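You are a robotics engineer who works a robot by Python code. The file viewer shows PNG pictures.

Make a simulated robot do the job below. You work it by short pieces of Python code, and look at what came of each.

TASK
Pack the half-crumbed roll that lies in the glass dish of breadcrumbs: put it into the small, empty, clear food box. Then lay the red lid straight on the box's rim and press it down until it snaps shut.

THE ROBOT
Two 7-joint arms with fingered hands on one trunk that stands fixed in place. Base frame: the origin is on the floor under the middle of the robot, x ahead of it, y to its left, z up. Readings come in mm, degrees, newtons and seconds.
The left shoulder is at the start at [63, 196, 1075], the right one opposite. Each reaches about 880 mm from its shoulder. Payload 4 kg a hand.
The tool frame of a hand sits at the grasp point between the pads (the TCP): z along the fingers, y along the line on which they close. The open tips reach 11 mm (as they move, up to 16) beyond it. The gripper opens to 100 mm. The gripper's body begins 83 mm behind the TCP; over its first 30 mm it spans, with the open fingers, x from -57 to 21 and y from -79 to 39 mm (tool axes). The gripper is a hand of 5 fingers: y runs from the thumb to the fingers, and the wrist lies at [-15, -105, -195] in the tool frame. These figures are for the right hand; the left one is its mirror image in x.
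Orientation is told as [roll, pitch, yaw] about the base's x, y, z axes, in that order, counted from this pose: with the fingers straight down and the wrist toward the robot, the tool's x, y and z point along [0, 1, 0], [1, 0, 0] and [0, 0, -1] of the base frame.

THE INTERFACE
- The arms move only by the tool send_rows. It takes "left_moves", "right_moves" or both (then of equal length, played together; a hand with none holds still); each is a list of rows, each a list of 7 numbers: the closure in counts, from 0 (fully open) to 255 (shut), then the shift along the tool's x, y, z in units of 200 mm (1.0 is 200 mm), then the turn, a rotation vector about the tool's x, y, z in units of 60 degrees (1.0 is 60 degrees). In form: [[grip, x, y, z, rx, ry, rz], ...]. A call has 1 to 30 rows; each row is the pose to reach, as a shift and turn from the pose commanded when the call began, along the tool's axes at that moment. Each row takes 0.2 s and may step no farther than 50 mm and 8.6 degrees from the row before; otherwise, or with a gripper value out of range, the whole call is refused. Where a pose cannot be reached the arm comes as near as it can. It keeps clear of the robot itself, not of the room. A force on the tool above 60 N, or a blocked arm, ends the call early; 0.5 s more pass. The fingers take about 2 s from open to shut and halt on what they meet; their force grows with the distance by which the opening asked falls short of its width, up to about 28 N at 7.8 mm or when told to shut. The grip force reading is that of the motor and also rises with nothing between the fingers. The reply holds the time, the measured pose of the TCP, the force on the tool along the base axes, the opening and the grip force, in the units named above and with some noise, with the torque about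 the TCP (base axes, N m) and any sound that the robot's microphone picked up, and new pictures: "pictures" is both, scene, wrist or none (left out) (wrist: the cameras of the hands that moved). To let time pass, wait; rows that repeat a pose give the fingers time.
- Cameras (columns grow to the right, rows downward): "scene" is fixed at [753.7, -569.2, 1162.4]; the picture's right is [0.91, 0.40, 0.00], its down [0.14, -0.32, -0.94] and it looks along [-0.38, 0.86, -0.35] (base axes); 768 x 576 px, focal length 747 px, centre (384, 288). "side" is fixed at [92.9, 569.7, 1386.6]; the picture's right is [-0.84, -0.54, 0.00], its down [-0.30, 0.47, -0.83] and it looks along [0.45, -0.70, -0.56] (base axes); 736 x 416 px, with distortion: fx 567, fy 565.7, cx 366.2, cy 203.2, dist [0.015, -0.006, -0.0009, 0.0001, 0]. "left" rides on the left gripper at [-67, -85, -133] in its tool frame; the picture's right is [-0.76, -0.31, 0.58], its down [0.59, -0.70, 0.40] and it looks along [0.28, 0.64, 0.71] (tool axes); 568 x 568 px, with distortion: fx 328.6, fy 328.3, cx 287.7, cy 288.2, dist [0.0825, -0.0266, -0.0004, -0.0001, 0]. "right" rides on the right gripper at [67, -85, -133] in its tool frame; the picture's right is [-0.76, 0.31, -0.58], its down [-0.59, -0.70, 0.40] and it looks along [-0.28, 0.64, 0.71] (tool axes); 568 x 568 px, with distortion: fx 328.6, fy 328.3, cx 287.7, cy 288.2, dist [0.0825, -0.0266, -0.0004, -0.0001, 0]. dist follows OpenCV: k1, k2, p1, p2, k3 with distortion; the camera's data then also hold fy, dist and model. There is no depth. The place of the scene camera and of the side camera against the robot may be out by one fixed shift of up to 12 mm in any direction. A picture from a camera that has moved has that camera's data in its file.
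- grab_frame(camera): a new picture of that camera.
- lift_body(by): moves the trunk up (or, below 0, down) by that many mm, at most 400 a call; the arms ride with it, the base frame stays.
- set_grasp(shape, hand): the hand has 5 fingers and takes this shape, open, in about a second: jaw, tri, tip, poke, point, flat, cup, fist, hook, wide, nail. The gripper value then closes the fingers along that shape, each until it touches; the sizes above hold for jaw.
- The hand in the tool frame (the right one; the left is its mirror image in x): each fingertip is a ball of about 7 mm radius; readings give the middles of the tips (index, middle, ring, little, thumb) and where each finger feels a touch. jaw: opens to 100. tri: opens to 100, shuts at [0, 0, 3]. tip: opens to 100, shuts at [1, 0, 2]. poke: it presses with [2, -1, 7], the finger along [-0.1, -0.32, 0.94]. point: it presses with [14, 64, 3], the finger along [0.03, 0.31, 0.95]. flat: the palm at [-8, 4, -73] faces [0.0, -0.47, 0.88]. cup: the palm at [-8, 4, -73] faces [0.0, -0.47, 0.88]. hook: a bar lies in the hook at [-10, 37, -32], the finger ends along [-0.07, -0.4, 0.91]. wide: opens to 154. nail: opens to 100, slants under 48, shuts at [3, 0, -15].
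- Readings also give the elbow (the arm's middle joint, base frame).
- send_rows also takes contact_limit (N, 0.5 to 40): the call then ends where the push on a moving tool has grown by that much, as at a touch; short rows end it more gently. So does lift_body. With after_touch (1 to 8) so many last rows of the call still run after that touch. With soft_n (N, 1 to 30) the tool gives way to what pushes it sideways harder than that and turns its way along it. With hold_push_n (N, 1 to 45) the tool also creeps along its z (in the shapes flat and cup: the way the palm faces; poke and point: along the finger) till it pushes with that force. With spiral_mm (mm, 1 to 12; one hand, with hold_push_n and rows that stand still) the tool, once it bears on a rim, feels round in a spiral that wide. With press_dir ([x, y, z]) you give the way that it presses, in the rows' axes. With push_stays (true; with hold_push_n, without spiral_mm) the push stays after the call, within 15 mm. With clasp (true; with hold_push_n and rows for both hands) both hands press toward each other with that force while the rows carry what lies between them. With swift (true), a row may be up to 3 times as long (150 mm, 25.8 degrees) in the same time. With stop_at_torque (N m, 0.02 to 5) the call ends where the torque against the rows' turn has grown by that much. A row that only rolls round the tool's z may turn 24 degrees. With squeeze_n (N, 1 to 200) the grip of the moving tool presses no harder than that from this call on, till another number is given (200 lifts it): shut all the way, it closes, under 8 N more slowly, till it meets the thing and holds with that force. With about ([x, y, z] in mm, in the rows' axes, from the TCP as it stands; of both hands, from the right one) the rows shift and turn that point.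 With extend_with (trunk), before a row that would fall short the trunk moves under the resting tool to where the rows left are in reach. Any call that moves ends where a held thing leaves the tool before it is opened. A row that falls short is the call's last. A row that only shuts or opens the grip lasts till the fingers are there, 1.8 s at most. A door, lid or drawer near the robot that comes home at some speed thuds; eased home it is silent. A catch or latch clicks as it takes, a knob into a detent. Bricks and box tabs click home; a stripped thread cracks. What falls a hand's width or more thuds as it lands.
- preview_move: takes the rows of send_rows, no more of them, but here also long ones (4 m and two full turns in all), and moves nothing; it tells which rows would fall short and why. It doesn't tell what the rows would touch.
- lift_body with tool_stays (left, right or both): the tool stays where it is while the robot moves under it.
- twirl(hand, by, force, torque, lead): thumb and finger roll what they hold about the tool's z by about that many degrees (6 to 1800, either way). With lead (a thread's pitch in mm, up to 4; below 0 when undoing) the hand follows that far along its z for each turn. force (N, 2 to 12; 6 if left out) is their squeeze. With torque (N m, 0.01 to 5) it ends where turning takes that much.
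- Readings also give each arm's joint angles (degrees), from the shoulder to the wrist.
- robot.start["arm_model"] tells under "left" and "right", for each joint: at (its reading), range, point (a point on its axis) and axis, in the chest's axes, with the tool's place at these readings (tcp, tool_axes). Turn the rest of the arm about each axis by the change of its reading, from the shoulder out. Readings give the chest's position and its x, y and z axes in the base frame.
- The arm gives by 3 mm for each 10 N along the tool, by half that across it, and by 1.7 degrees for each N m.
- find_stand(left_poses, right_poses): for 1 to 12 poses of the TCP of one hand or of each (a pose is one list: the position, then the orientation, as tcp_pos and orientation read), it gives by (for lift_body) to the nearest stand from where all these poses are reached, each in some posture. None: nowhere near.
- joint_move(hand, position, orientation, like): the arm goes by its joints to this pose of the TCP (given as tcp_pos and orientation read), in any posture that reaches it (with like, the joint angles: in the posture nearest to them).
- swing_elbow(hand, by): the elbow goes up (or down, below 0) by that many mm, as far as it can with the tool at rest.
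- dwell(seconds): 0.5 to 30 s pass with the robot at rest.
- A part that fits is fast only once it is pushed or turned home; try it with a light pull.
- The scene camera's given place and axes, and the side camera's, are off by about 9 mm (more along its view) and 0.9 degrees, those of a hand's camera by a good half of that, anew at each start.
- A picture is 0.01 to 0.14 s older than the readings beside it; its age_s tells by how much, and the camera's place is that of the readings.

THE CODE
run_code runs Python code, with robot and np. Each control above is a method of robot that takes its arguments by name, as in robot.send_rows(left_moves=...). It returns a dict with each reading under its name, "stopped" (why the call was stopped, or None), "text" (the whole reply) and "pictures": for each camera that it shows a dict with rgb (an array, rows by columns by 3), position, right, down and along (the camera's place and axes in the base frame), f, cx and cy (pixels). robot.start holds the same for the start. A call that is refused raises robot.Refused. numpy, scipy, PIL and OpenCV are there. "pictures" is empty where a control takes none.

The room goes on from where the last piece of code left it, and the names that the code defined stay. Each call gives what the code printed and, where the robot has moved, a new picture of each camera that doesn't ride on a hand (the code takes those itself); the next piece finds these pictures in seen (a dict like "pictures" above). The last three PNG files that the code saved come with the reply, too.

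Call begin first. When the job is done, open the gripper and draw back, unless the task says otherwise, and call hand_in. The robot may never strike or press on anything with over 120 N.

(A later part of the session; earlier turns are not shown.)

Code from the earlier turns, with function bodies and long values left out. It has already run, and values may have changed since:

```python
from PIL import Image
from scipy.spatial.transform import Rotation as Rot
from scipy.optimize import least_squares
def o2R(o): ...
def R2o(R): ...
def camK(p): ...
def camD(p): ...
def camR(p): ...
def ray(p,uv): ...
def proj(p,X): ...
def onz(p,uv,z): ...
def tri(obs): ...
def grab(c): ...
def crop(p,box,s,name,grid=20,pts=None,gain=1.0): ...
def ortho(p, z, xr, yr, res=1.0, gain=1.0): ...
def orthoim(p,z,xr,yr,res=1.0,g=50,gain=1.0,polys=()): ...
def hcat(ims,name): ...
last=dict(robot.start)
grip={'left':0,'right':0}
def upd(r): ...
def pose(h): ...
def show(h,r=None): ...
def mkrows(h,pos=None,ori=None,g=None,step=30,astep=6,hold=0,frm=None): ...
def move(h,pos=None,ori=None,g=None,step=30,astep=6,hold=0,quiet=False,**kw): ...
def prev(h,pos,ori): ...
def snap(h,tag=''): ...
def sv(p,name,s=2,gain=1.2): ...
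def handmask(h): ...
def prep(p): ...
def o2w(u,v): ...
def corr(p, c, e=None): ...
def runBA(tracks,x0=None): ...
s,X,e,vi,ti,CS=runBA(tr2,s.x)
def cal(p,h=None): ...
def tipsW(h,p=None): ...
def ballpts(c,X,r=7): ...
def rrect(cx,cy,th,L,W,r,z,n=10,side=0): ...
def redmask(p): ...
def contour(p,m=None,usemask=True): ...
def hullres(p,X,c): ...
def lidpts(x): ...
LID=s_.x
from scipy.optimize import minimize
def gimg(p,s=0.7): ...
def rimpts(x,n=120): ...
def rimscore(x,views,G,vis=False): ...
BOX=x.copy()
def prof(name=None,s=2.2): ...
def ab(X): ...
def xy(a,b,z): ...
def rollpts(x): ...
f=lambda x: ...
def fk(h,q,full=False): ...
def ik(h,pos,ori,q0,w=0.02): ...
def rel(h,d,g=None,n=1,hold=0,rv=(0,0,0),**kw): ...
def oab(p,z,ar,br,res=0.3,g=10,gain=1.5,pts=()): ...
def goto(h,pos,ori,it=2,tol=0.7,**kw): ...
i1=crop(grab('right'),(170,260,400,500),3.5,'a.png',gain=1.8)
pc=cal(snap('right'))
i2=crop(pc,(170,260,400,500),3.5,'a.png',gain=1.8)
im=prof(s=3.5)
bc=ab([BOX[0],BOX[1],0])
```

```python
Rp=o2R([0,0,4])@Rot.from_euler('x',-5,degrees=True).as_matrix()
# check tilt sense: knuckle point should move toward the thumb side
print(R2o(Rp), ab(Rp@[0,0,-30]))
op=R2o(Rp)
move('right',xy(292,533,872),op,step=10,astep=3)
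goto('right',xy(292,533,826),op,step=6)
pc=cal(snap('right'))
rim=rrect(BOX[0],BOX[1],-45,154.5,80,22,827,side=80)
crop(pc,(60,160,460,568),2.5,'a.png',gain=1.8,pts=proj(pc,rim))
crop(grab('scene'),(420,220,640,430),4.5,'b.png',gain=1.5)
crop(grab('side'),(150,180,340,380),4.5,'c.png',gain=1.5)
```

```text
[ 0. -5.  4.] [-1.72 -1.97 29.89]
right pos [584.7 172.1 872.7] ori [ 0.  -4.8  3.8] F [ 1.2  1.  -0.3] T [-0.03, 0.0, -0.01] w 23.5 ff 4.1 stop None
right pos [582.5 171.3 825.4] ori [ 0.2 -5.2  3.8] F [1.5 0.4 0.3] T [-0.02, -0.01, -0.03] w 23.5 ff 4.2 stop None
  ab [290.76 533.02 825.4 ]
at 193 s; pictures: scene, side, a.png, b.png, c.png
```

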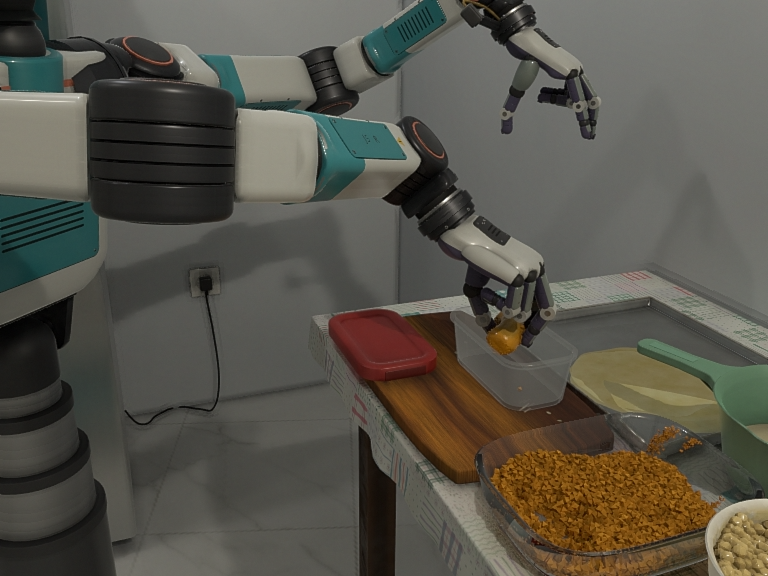

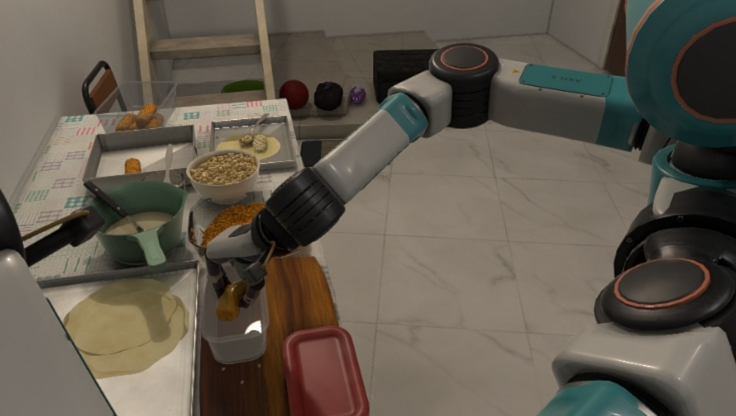

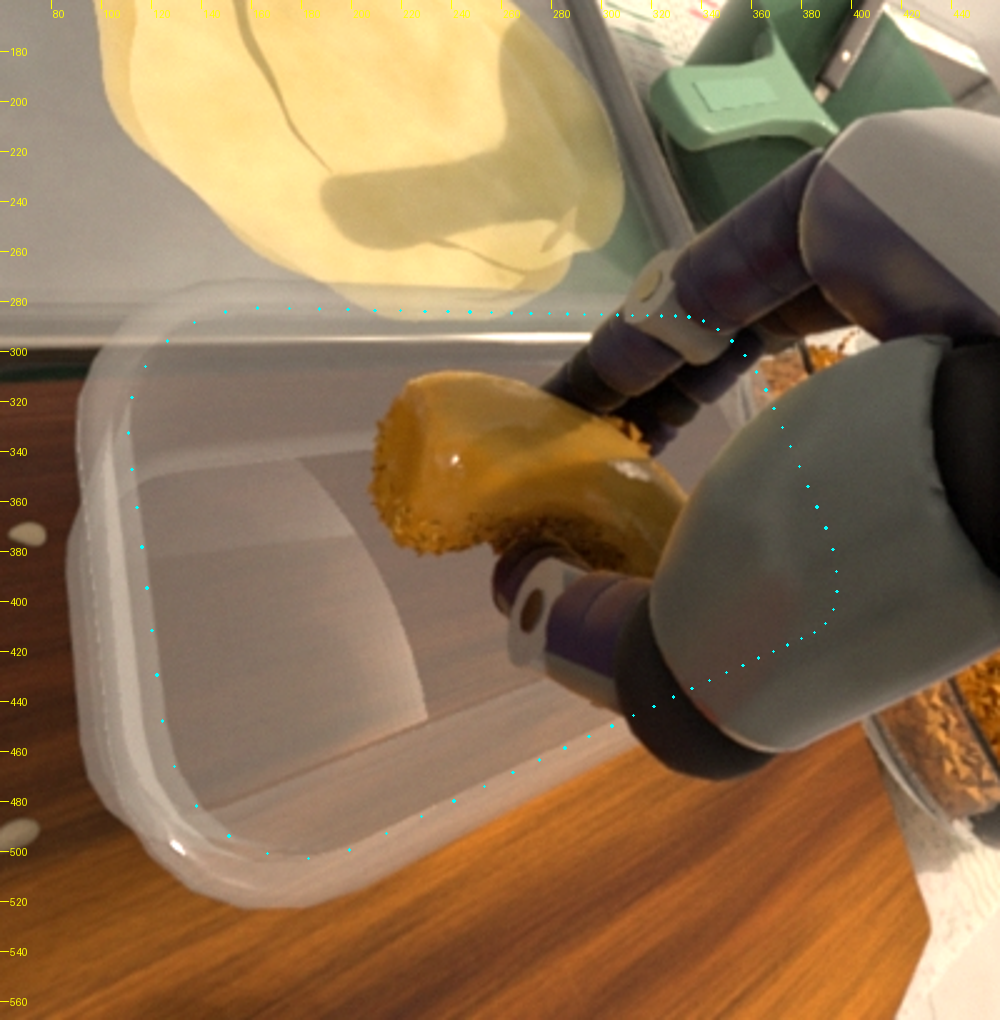

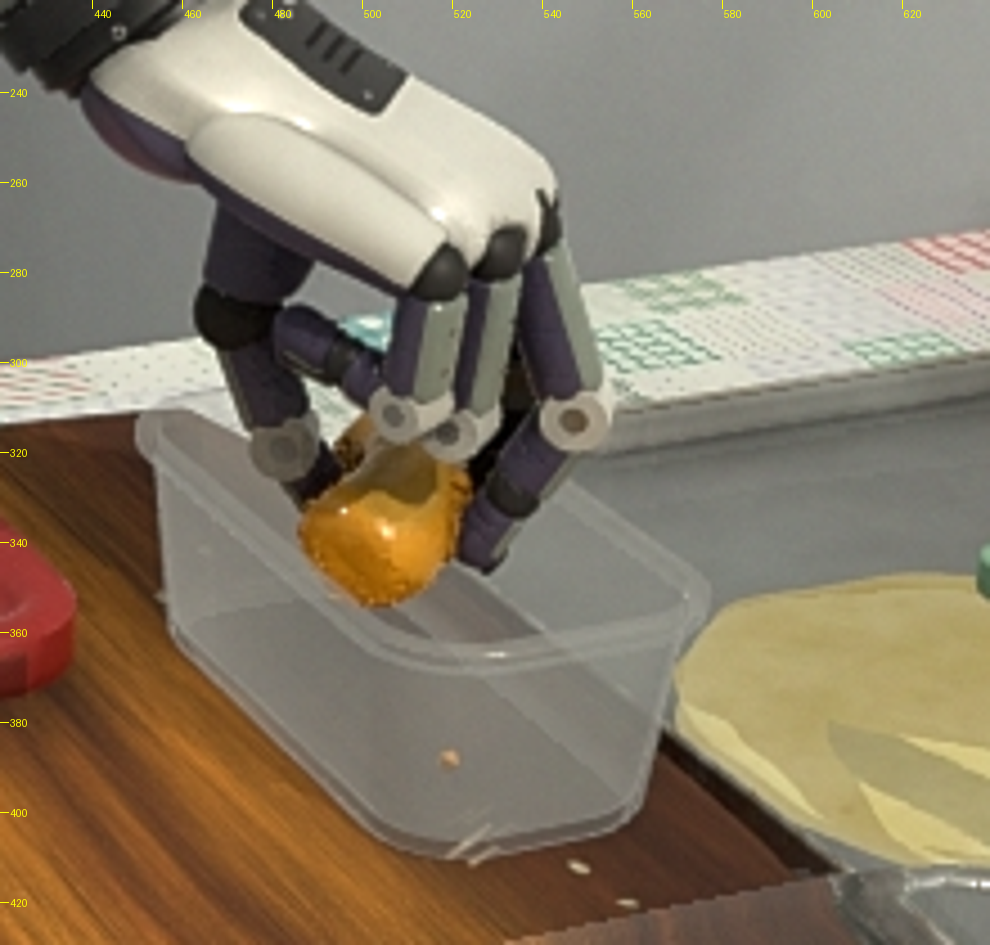

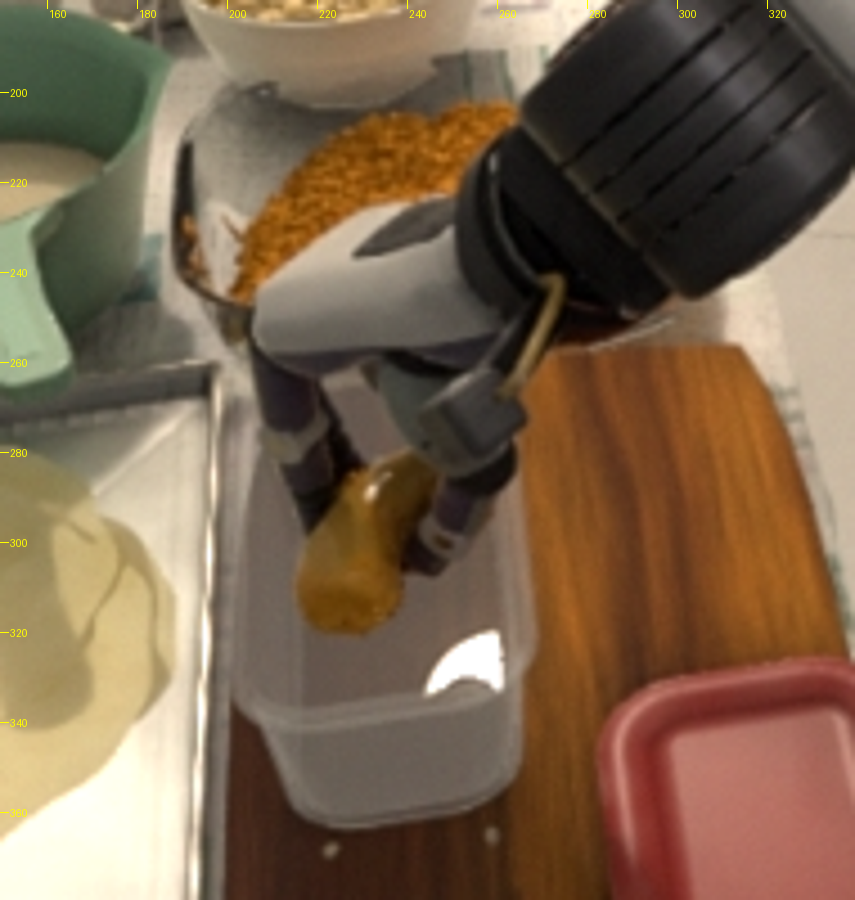

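```python
sc=cal(dict(grab('scene'),hand='scene'));sd=cal(dict(grab('side'),hand='side'))
t,R=pose('right')
Xp,e=tri([(pc,(319,275)),(sd,(209.5,277))]);print('index pip disc',ab(Xp),e,R.T@(Xp-t))
for z in (850,855,860): print('idx outer',ab(onz(pc,(320,262),z)),ab(onz(sd,(207.5,276),z)))
for z in (836,841): print('thumb outer',ab(onz(pc,(277,432),z)),ab(onz(sd,(254,300),z)))
for z in (855,862): print('thumb outer2',ab(onz(pc,(302,442),z)),ab(onz(sd,(259,294),z)))
def ontool(p,uv,ax,val):
    o,d=ray(p,uv);o=R.T@(o-t);d=R.T@d;return t+R@(o+d*(val-o[ax])/d[ax])
for xx in(-26,-32): print('roll near end',ab(ontool(sc,(486.5,338),0,xx)),ab(ontool(sc,(503,354),0,xx)))
print('middle pip',ab(ontool(sc,(555.5,312),0,-3)))
```

```text
index pip disc [299.6  564.02 858.03] [1.8, 1.8] [ 13.77  32.09 -29.89]
idx outer [312.19 576.6  850.  ] [314.77 568.13 850.  ]
idx outer [305.39 573.1  855.  ] [308.74 567.25 855.  ]
idx outer [298.58 569.6  860.  ] [302.71 566.38 860.  ]
thumb outer [264.48 505.28 836.  ] [266.82 506.95 836.  ]
thumb outer [260.68 505.43 841.  ] [261.38 506.65 841.  ]
thumb outer2 [258.77 500.36 855.  ] [256.48 498.69 855.  ]
thumb outer2 [252.79 501.   862.  ] [248.73 498.37 862.  ]
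roll near end [297.67 501.58 827.34] [310.19 515.97 811.5 ]
roll near end [303.02 498.56 830.15] [315.43 512.83 814.44]
middle pip [324.97 567.55 859.26]
at 196 s; pictures: none, as the robot has not moved
```

```python
r=rel('right',[0,0,-29],n=15,contact_limit=2.5)
pc=cal(snap('right'));show('right');print(ab(pose('right')[0]))
sc=cal(dict(grab('scene'),hand='scene'));sd=cal(dict(grab('side'),hand='side'))
rimo=rrect(*BOX[:6],826,side=80)
crop(pc,(60,160,460,568),2.5,'a.png',gain=1.8,pts=proj(pc,rimo))
crop(sc,(420,220,640,430),4.5,'b.png',gain=1.5,pts=proj(sc,rimo))
```

```text
right pos [583.2 172.3 797.4] ori [ 0.2 -5.2  3.8] F [ 0.5 -0.4 -0.4] T [0.03, 0.01, -0.01] w 19.8 ff 0.7 stop None
    right joints allow a turn about the tool's z of: [60.0, -130.0]
right pos [582.7 172.8 796.4] ori [ 0.2 -5.2  3.8] F [ 0.7  0.  -0.4] T [-0.03, 0.0, -0.02] w 19.5 ff 0.4 stop None
[289.84 534.22 796.4 ]
at 204 s; pictures: scene, side, a.png, b.png
```

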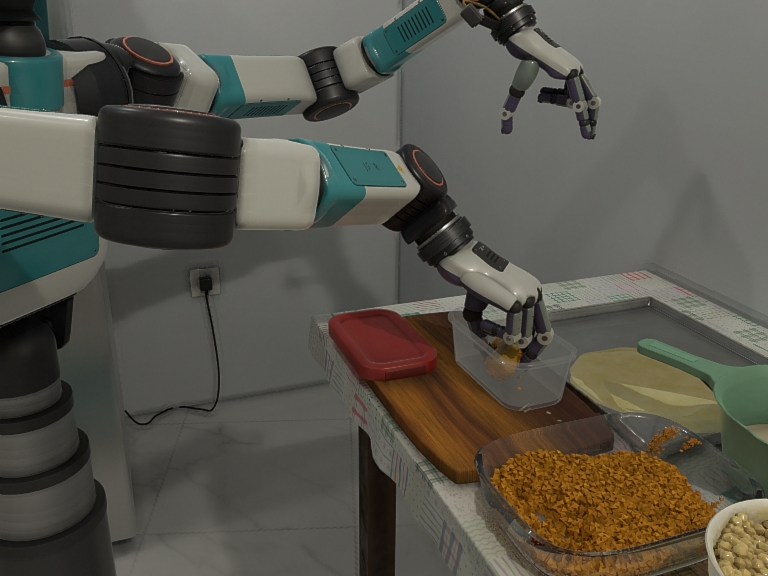

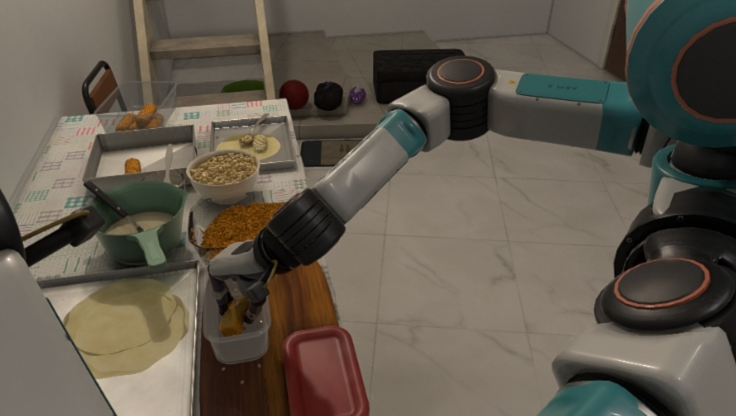

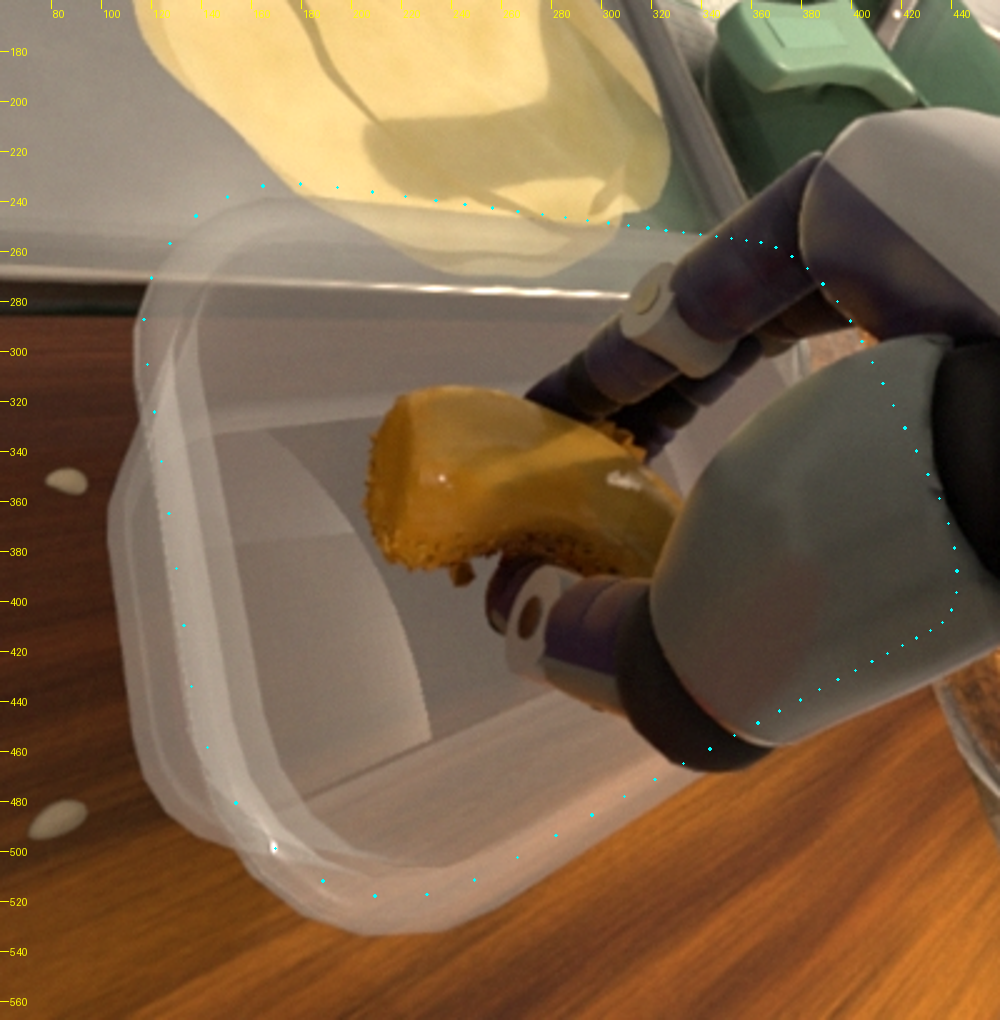

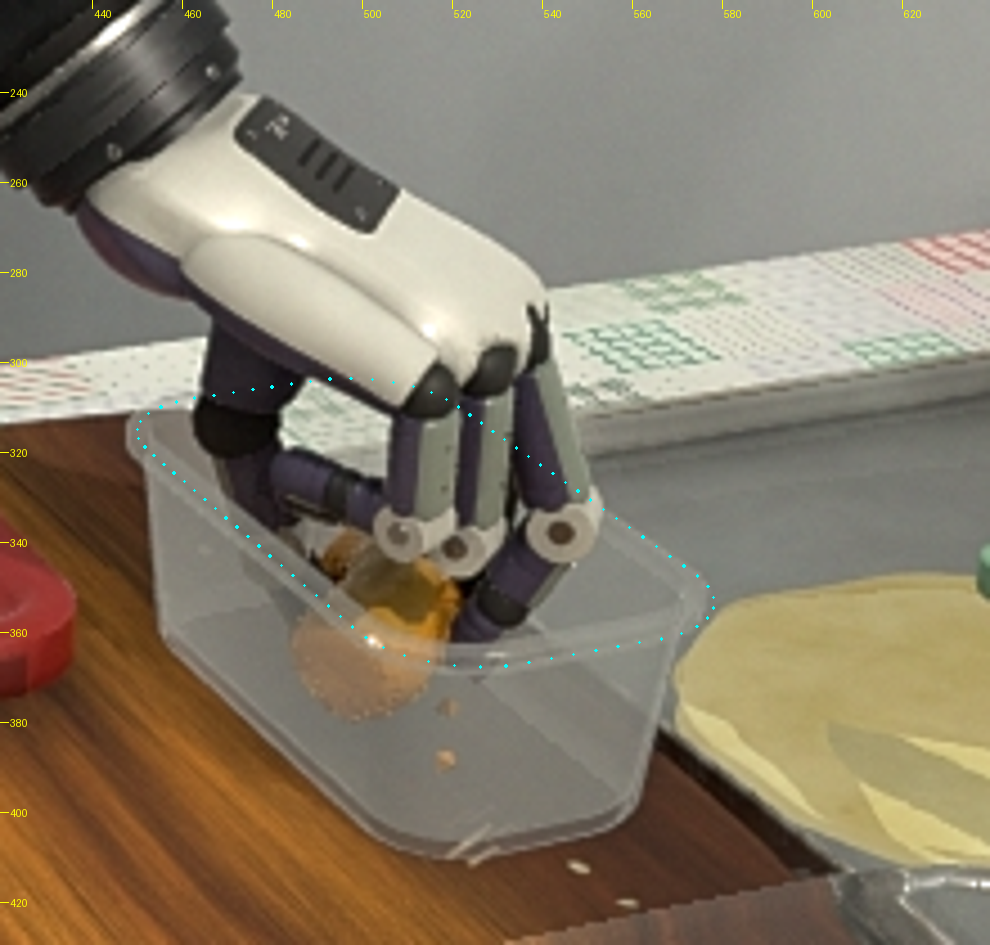

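```python
rel('right',[0,0,0],g=172,hold=2)
upd(robot.dwell(seconds=1))
pc=cal(snap('right'));show('right');print(last['right_fingertips'])
sc=cal(dict(grab('scene'),hand='scene'))
crop(pc,(60,160,460,568),2.5,'a.png',gain=1.8,pts=proj(pc,rimo))
crop(sc,(420,220,640,430),4.5,'b.png',gain=1.5,pts=proj(sc,rimo))
```

```text
right pos [582.6 172.8 796.6] ori [ 0.2 -5.2  3.8] F [1.  0.5 0.2] T [-0.04, 0.04, -0.04] w 33.5 ff 0.1 stop None
    right_touch: [-, -, -, -, [-5.6, -46.7, -35.0]]
    right joints allow a turn about the tool's z of: [60.0, -130.0]
right pos [582.5 172.8 796.6] ori [ 0.2 -5.2  3.8] F [0.  0.7 0.6] T [-0.03, 0.02, -0.01] w 33.1 ff 0.1 stop None
[[9.1, 22.7, 4.1], [-8.1, 23.9, 4.3], [-23.6, -16.9, -41.9], [-32.9, -15.5, -49.1], [-0.5, -25.5, 2.4]]
at 210 s; pictures: scene, side, a.png, b.png
```

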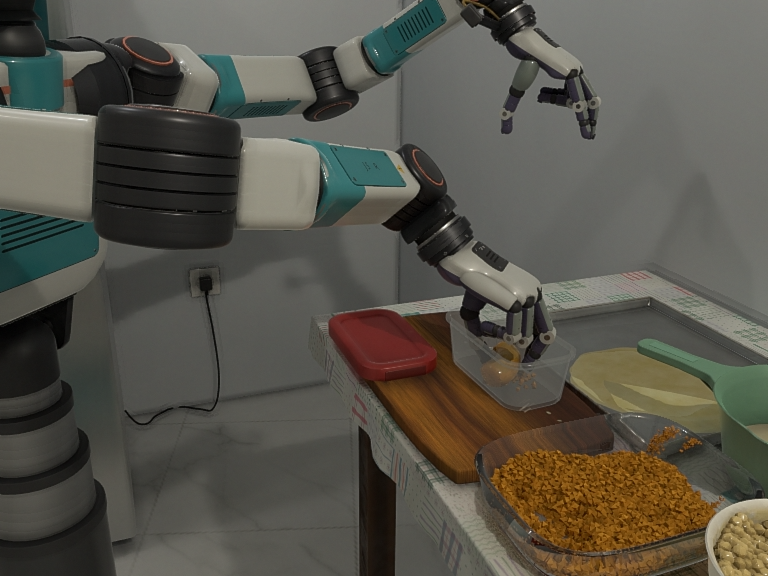

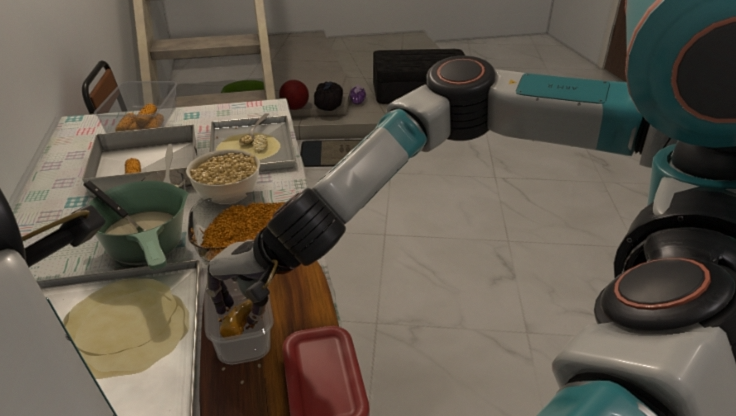

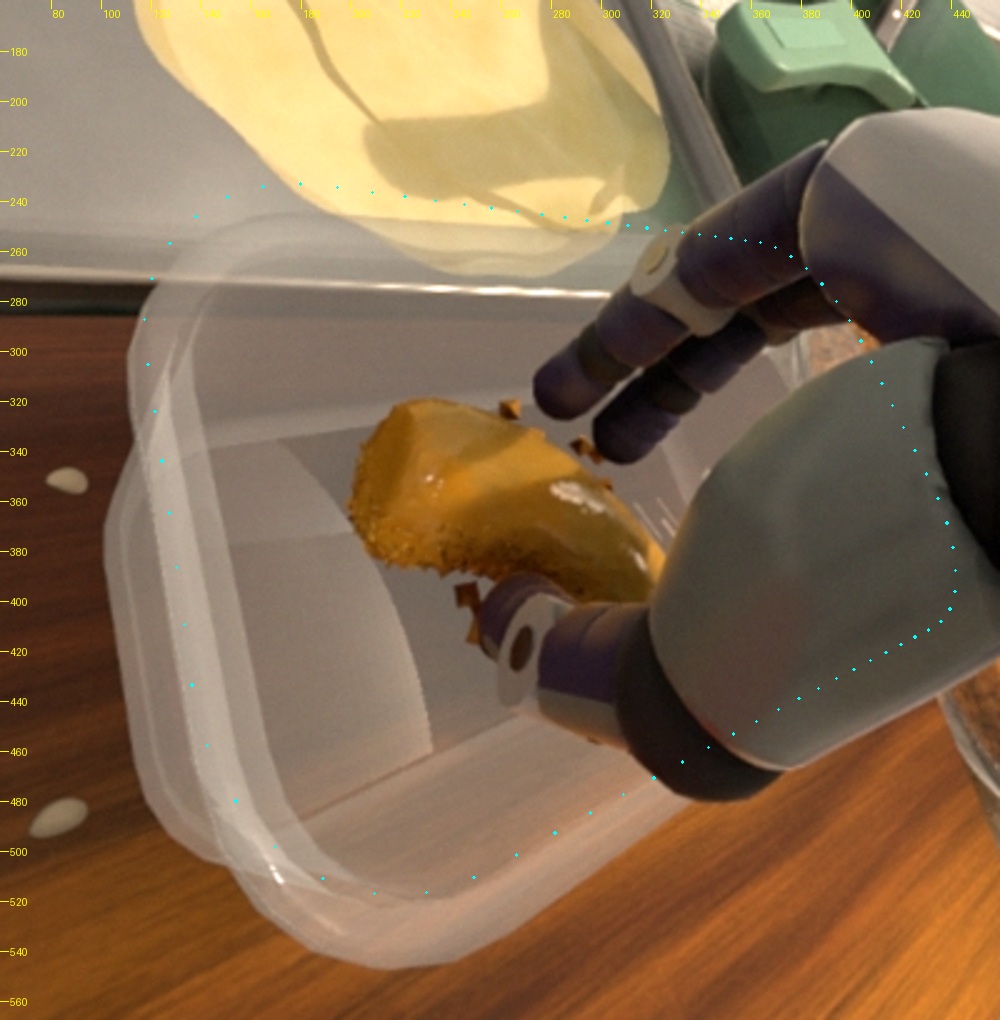

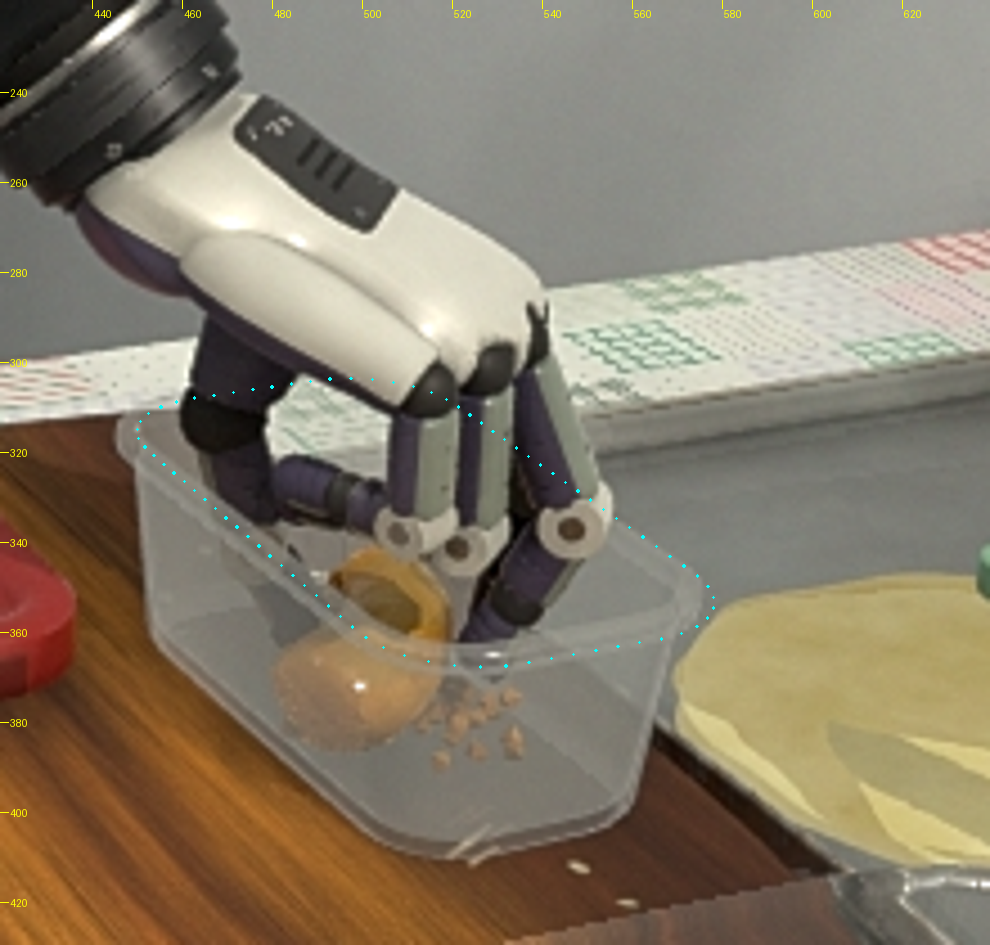

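```python
rel('right',xy(0,0.3,10),n=5,hold=1)
sc=cal(dict(grab('scene'),hand='scene'))
crop(sc,(420,220,640,430),4.5,'b.png',gain=1.5,pts=proj(sc,rimo))
```

```text
right pos [583.3 171.6 806.1] ori [ 0.2 -5.2  3.8] F [ 0.4 -0.4  0.2] T [0.02, 0.0, 0.0] w 32.6 ff 0.1 stop None
    right joints allow a turn about the tool's z of: [60.0, -130.0]
at 211 s; pictures: scene, side, b.png
```

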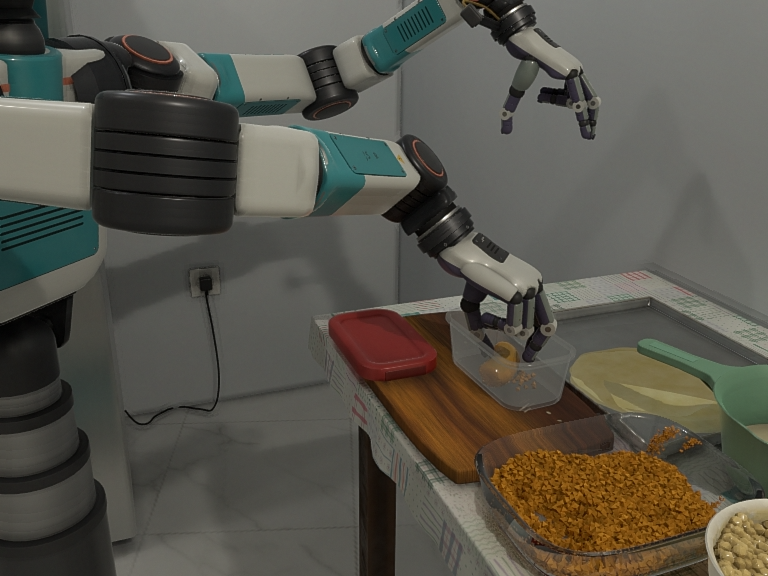

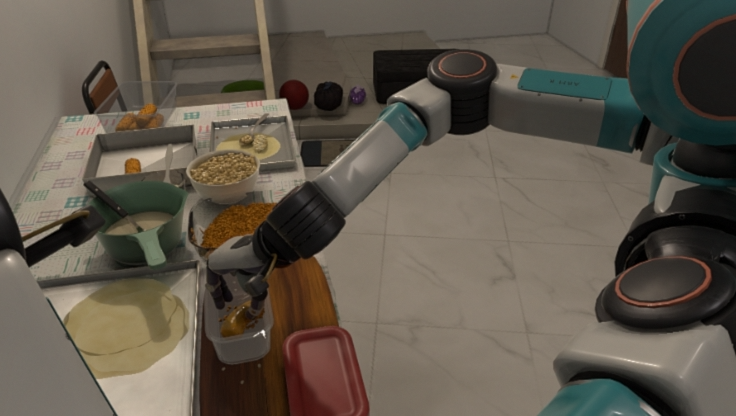

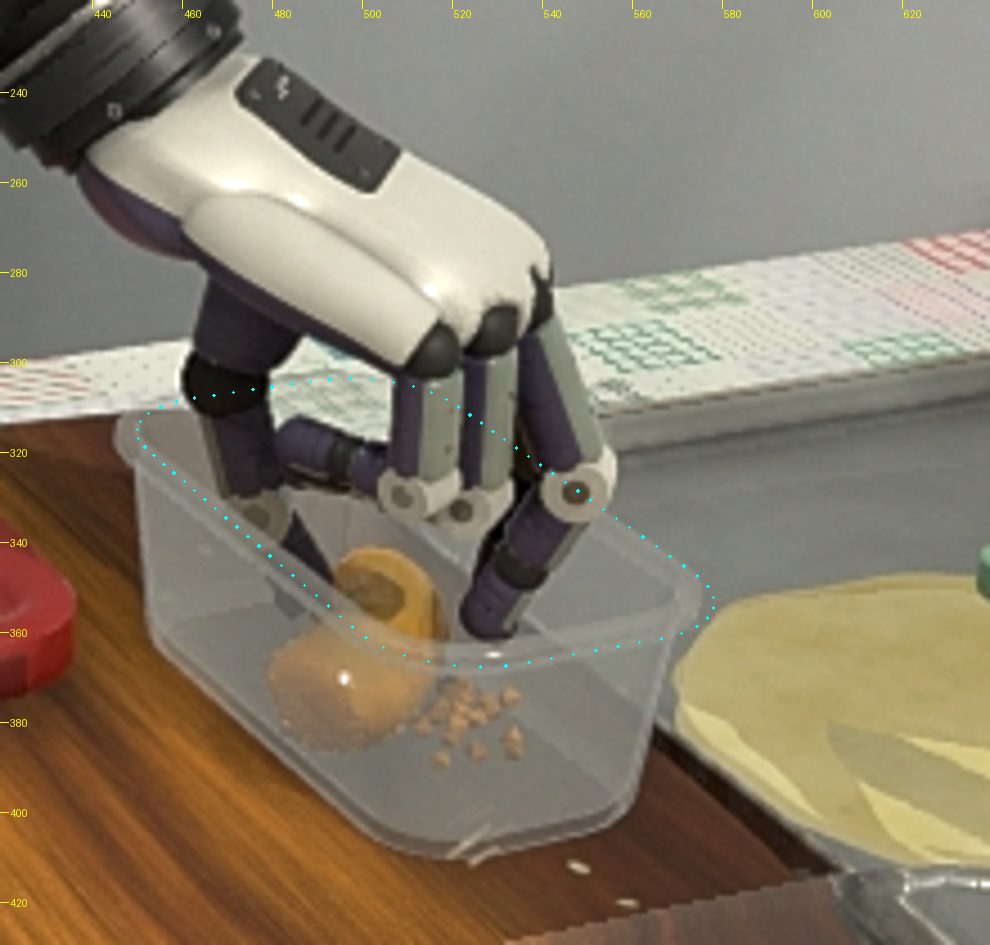

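```python
rel('right',[0,0,70],n=14)
move('right',xy(285,540,940),[0,10,10],g=0)
NV=[cal(snap('right'))]
upd(robot.set_grasp(shape='wide',hand='right'));grip['right']=0
for pos,ori in [(xy(320,520,930),[0,0,45]),(xy(295,535,890),[0,0,45]),(xy(330,560,930),[0,5,30])]:
    move('right',pos,ori); NV.append(cal(snap('right')))
move('right',xy(200,428,930),[0,0,45]);LV=[cal(snap('right'))]
move('right',xy(170,428,880),[0,0,45]);LV.append(cal(snap('right')))
sc=cal(dict(grab('scene'),hand='scene'));sd=cal(dict(grab('side'),hand='side'))
hcat([Image.fromarray(p['rgb']) for p in NV[:3]],'a.png');hcat([Image.fromarray(p['rgb']) for p in NV[3:]+LV],'b.png')
```

```text
right pos [583.5 170.6 876.5] ori [ 0.2 -5.2  3.8] F [-0.4 -0.4  0.3] T [-0.02, 0.0, 0.03] w 32.6 ff 0.1 stop None
    right joints allow a turn about the tool's z of: [60.0, -130.0]
right pos [583.6 181.1 940.8] ori [-0.3 10.  10.1] F [-0.2  0.2 -0.3] T [-0.01, 0.01, 0.01] w 86.6 ff 0.1 stop None
right pos [592.4 143.1 929.7] ori [-0.1  0.1 45.2] F [-0.5  0.3 -0.9] T [0.02, 0.0, 0.01] w 153.3 ff 0.0 stop None
right pos [586.3 170.2 890. ] ori [ 0.   0.2 45. ] F [-0.3  0.4 -0.6] T [0.02, 0.0, 0.0] w 153.3 ff 0.0 stop None
right pos [631.  161.8 929.8] ori [ 0.4  5.1 29.9] F [-0.1  0.2 -0.1] T [0.06, 0.02, 0.01] w 153.3 ff 0.1 stop None
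right pos [445.7 159.4 930. ] ori [-0.3  0.3 45.2] F [-0.3 -0.2 -0.3] T [-0.02, 0.02, -0.01] w 153.3 ff 0.1 stop None
right pos [424.7 182.  881. ] ori [ 0.1 -0.2 45.1] F [ 0.2  0.4 -0.4] T [-0.01, 0.01, 0.0] w 153.3 ff 0.0 stop None
at 226 s; pictures: scene, side, a.png, b.png
```

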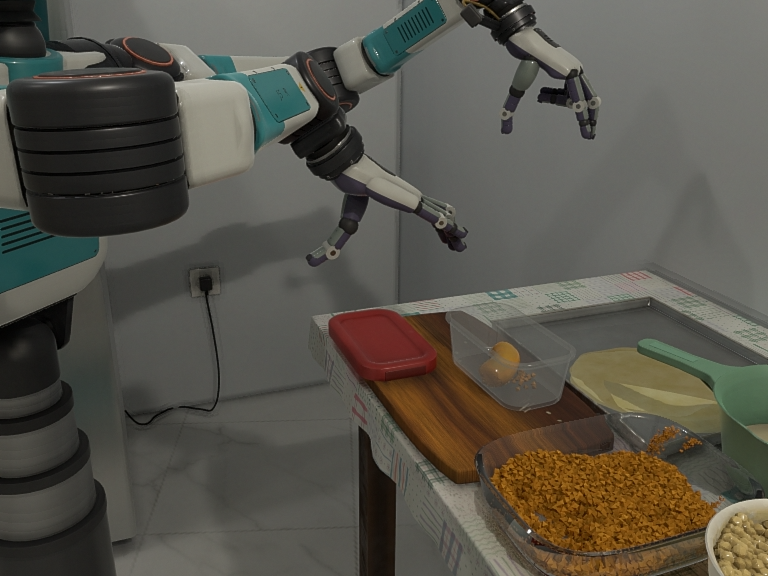

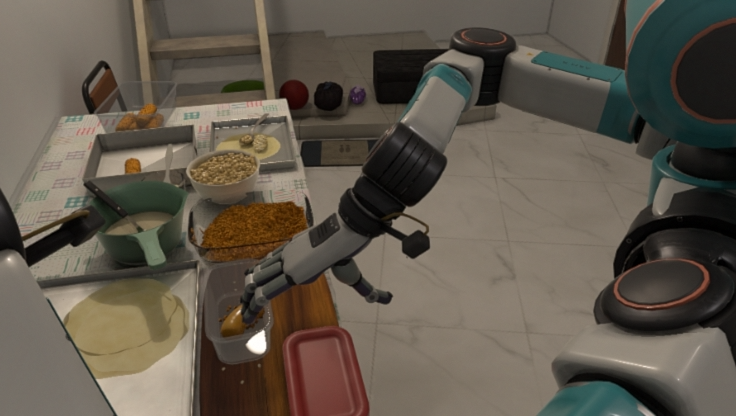

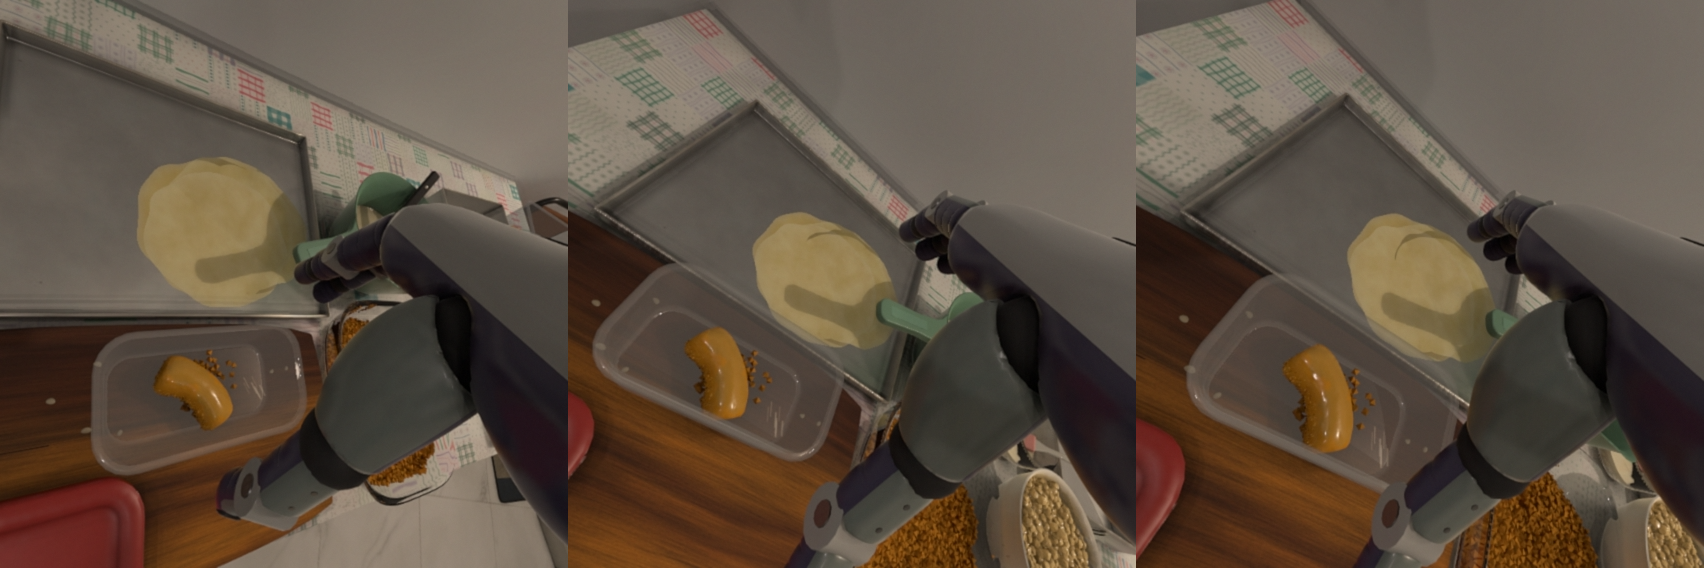

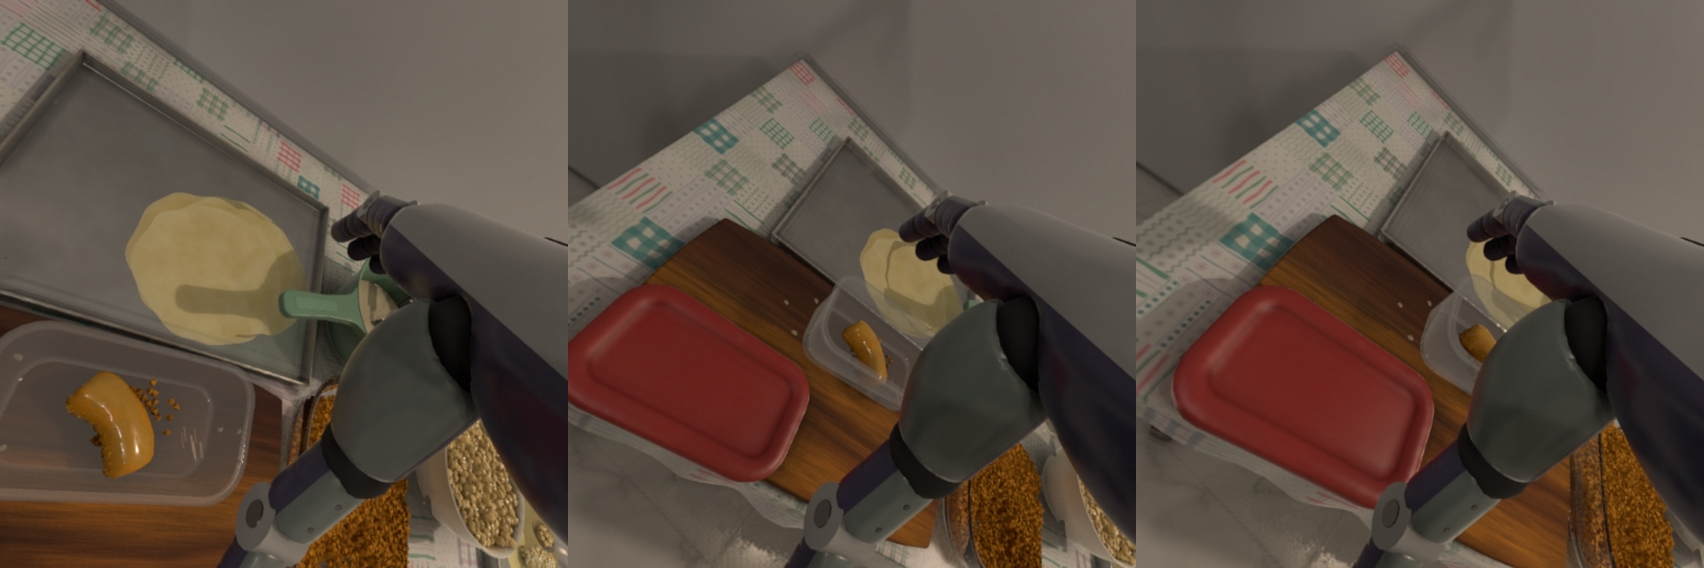

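```python
def fitbox(views,x0):
    x=np.array(x0[:3],float)
    for sm in (2.0,0.7):
        G=[gimg(p,sm) for p in views]
        o=minimize(lambda y:rimscore(np.r_[y,BOX[3:]],views,G),x,method='Nelder-Mead',options=dict(initial_simplex=np.r_[[x],x+np.diag([1.5,1.5,1.])],xatol=.02,fatol=.01));x=o.x
    return np.r_[x,BOX[3:]],o.fun
x0=list(xy(291,531,0)[:2])+[-43]
for i,p in enumerate(NV+[sc]):
    x,fv=fitbox([p],x0);print(i,ab([x[0],x[1],0]),x[2],fv)
BOX2,fv=fitbox(NV+[sc,sd],x0);print(BOX2,ab([BOX2[0],BOX2[1],0]))
def fitlid(views,x0):
    cts=[contour(p) for p in views]
    s=least_squares(lambda y:np.concatenate([hullres(p,lidpts(np.r_[y,LID[3:]]),c) for p,c in zip(views,cts)]),x0[:3],loss='soft_l1',f_scale=.5);return s.x,np.median(abs(s.fun))
for p in LV+[sc]: print(fitlid([p],LID))
U=rimscore(BOX2,NV,[gimg(p) for p in NV],True)
hcat([crop(NV[j],tuple(np.r_[np.maximum(U[j].min(0)-15,0),U[j].max(0)+15].astype(int)),3,'a.png',pts=U[j][::2],gain=1.7) for j in (0,1)],'a.png')
oab(LV[0],768,(60,400),(340,600),0.35,g=20).save('b.png')
```

```text
0 [288.76 531.78   0.  ] -42.07248876049214 -26.81913948059082
1 [290.35 529.8    0.  ] -42.42880106370502 -21.848125457763672
2 [290.47 531.24   0.  ] -42.64868525907315 -15.305170059204102
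3 [289.86 530.8    0.  ] -42.6923511348793 -22.06302261352539
4 [291.41 530.01   0.  ] -41.76568367101616 -6.783577919006348
[580.58 170.41 -42.88 163.5   89.55  26.7  826.43   2.14] [290.03 531.03   0.  ]
(array([418.85, 184.79, -44.84]), np.float64(0.326729664314513))
(array([418.98, 187.22, -44.77]), np.float64(0.32195255114118027))
(array([417.98, 186.82, -46.23]), np.float64(0.3644849593839936))
at 226 s; pictures: a.png, b.png
```

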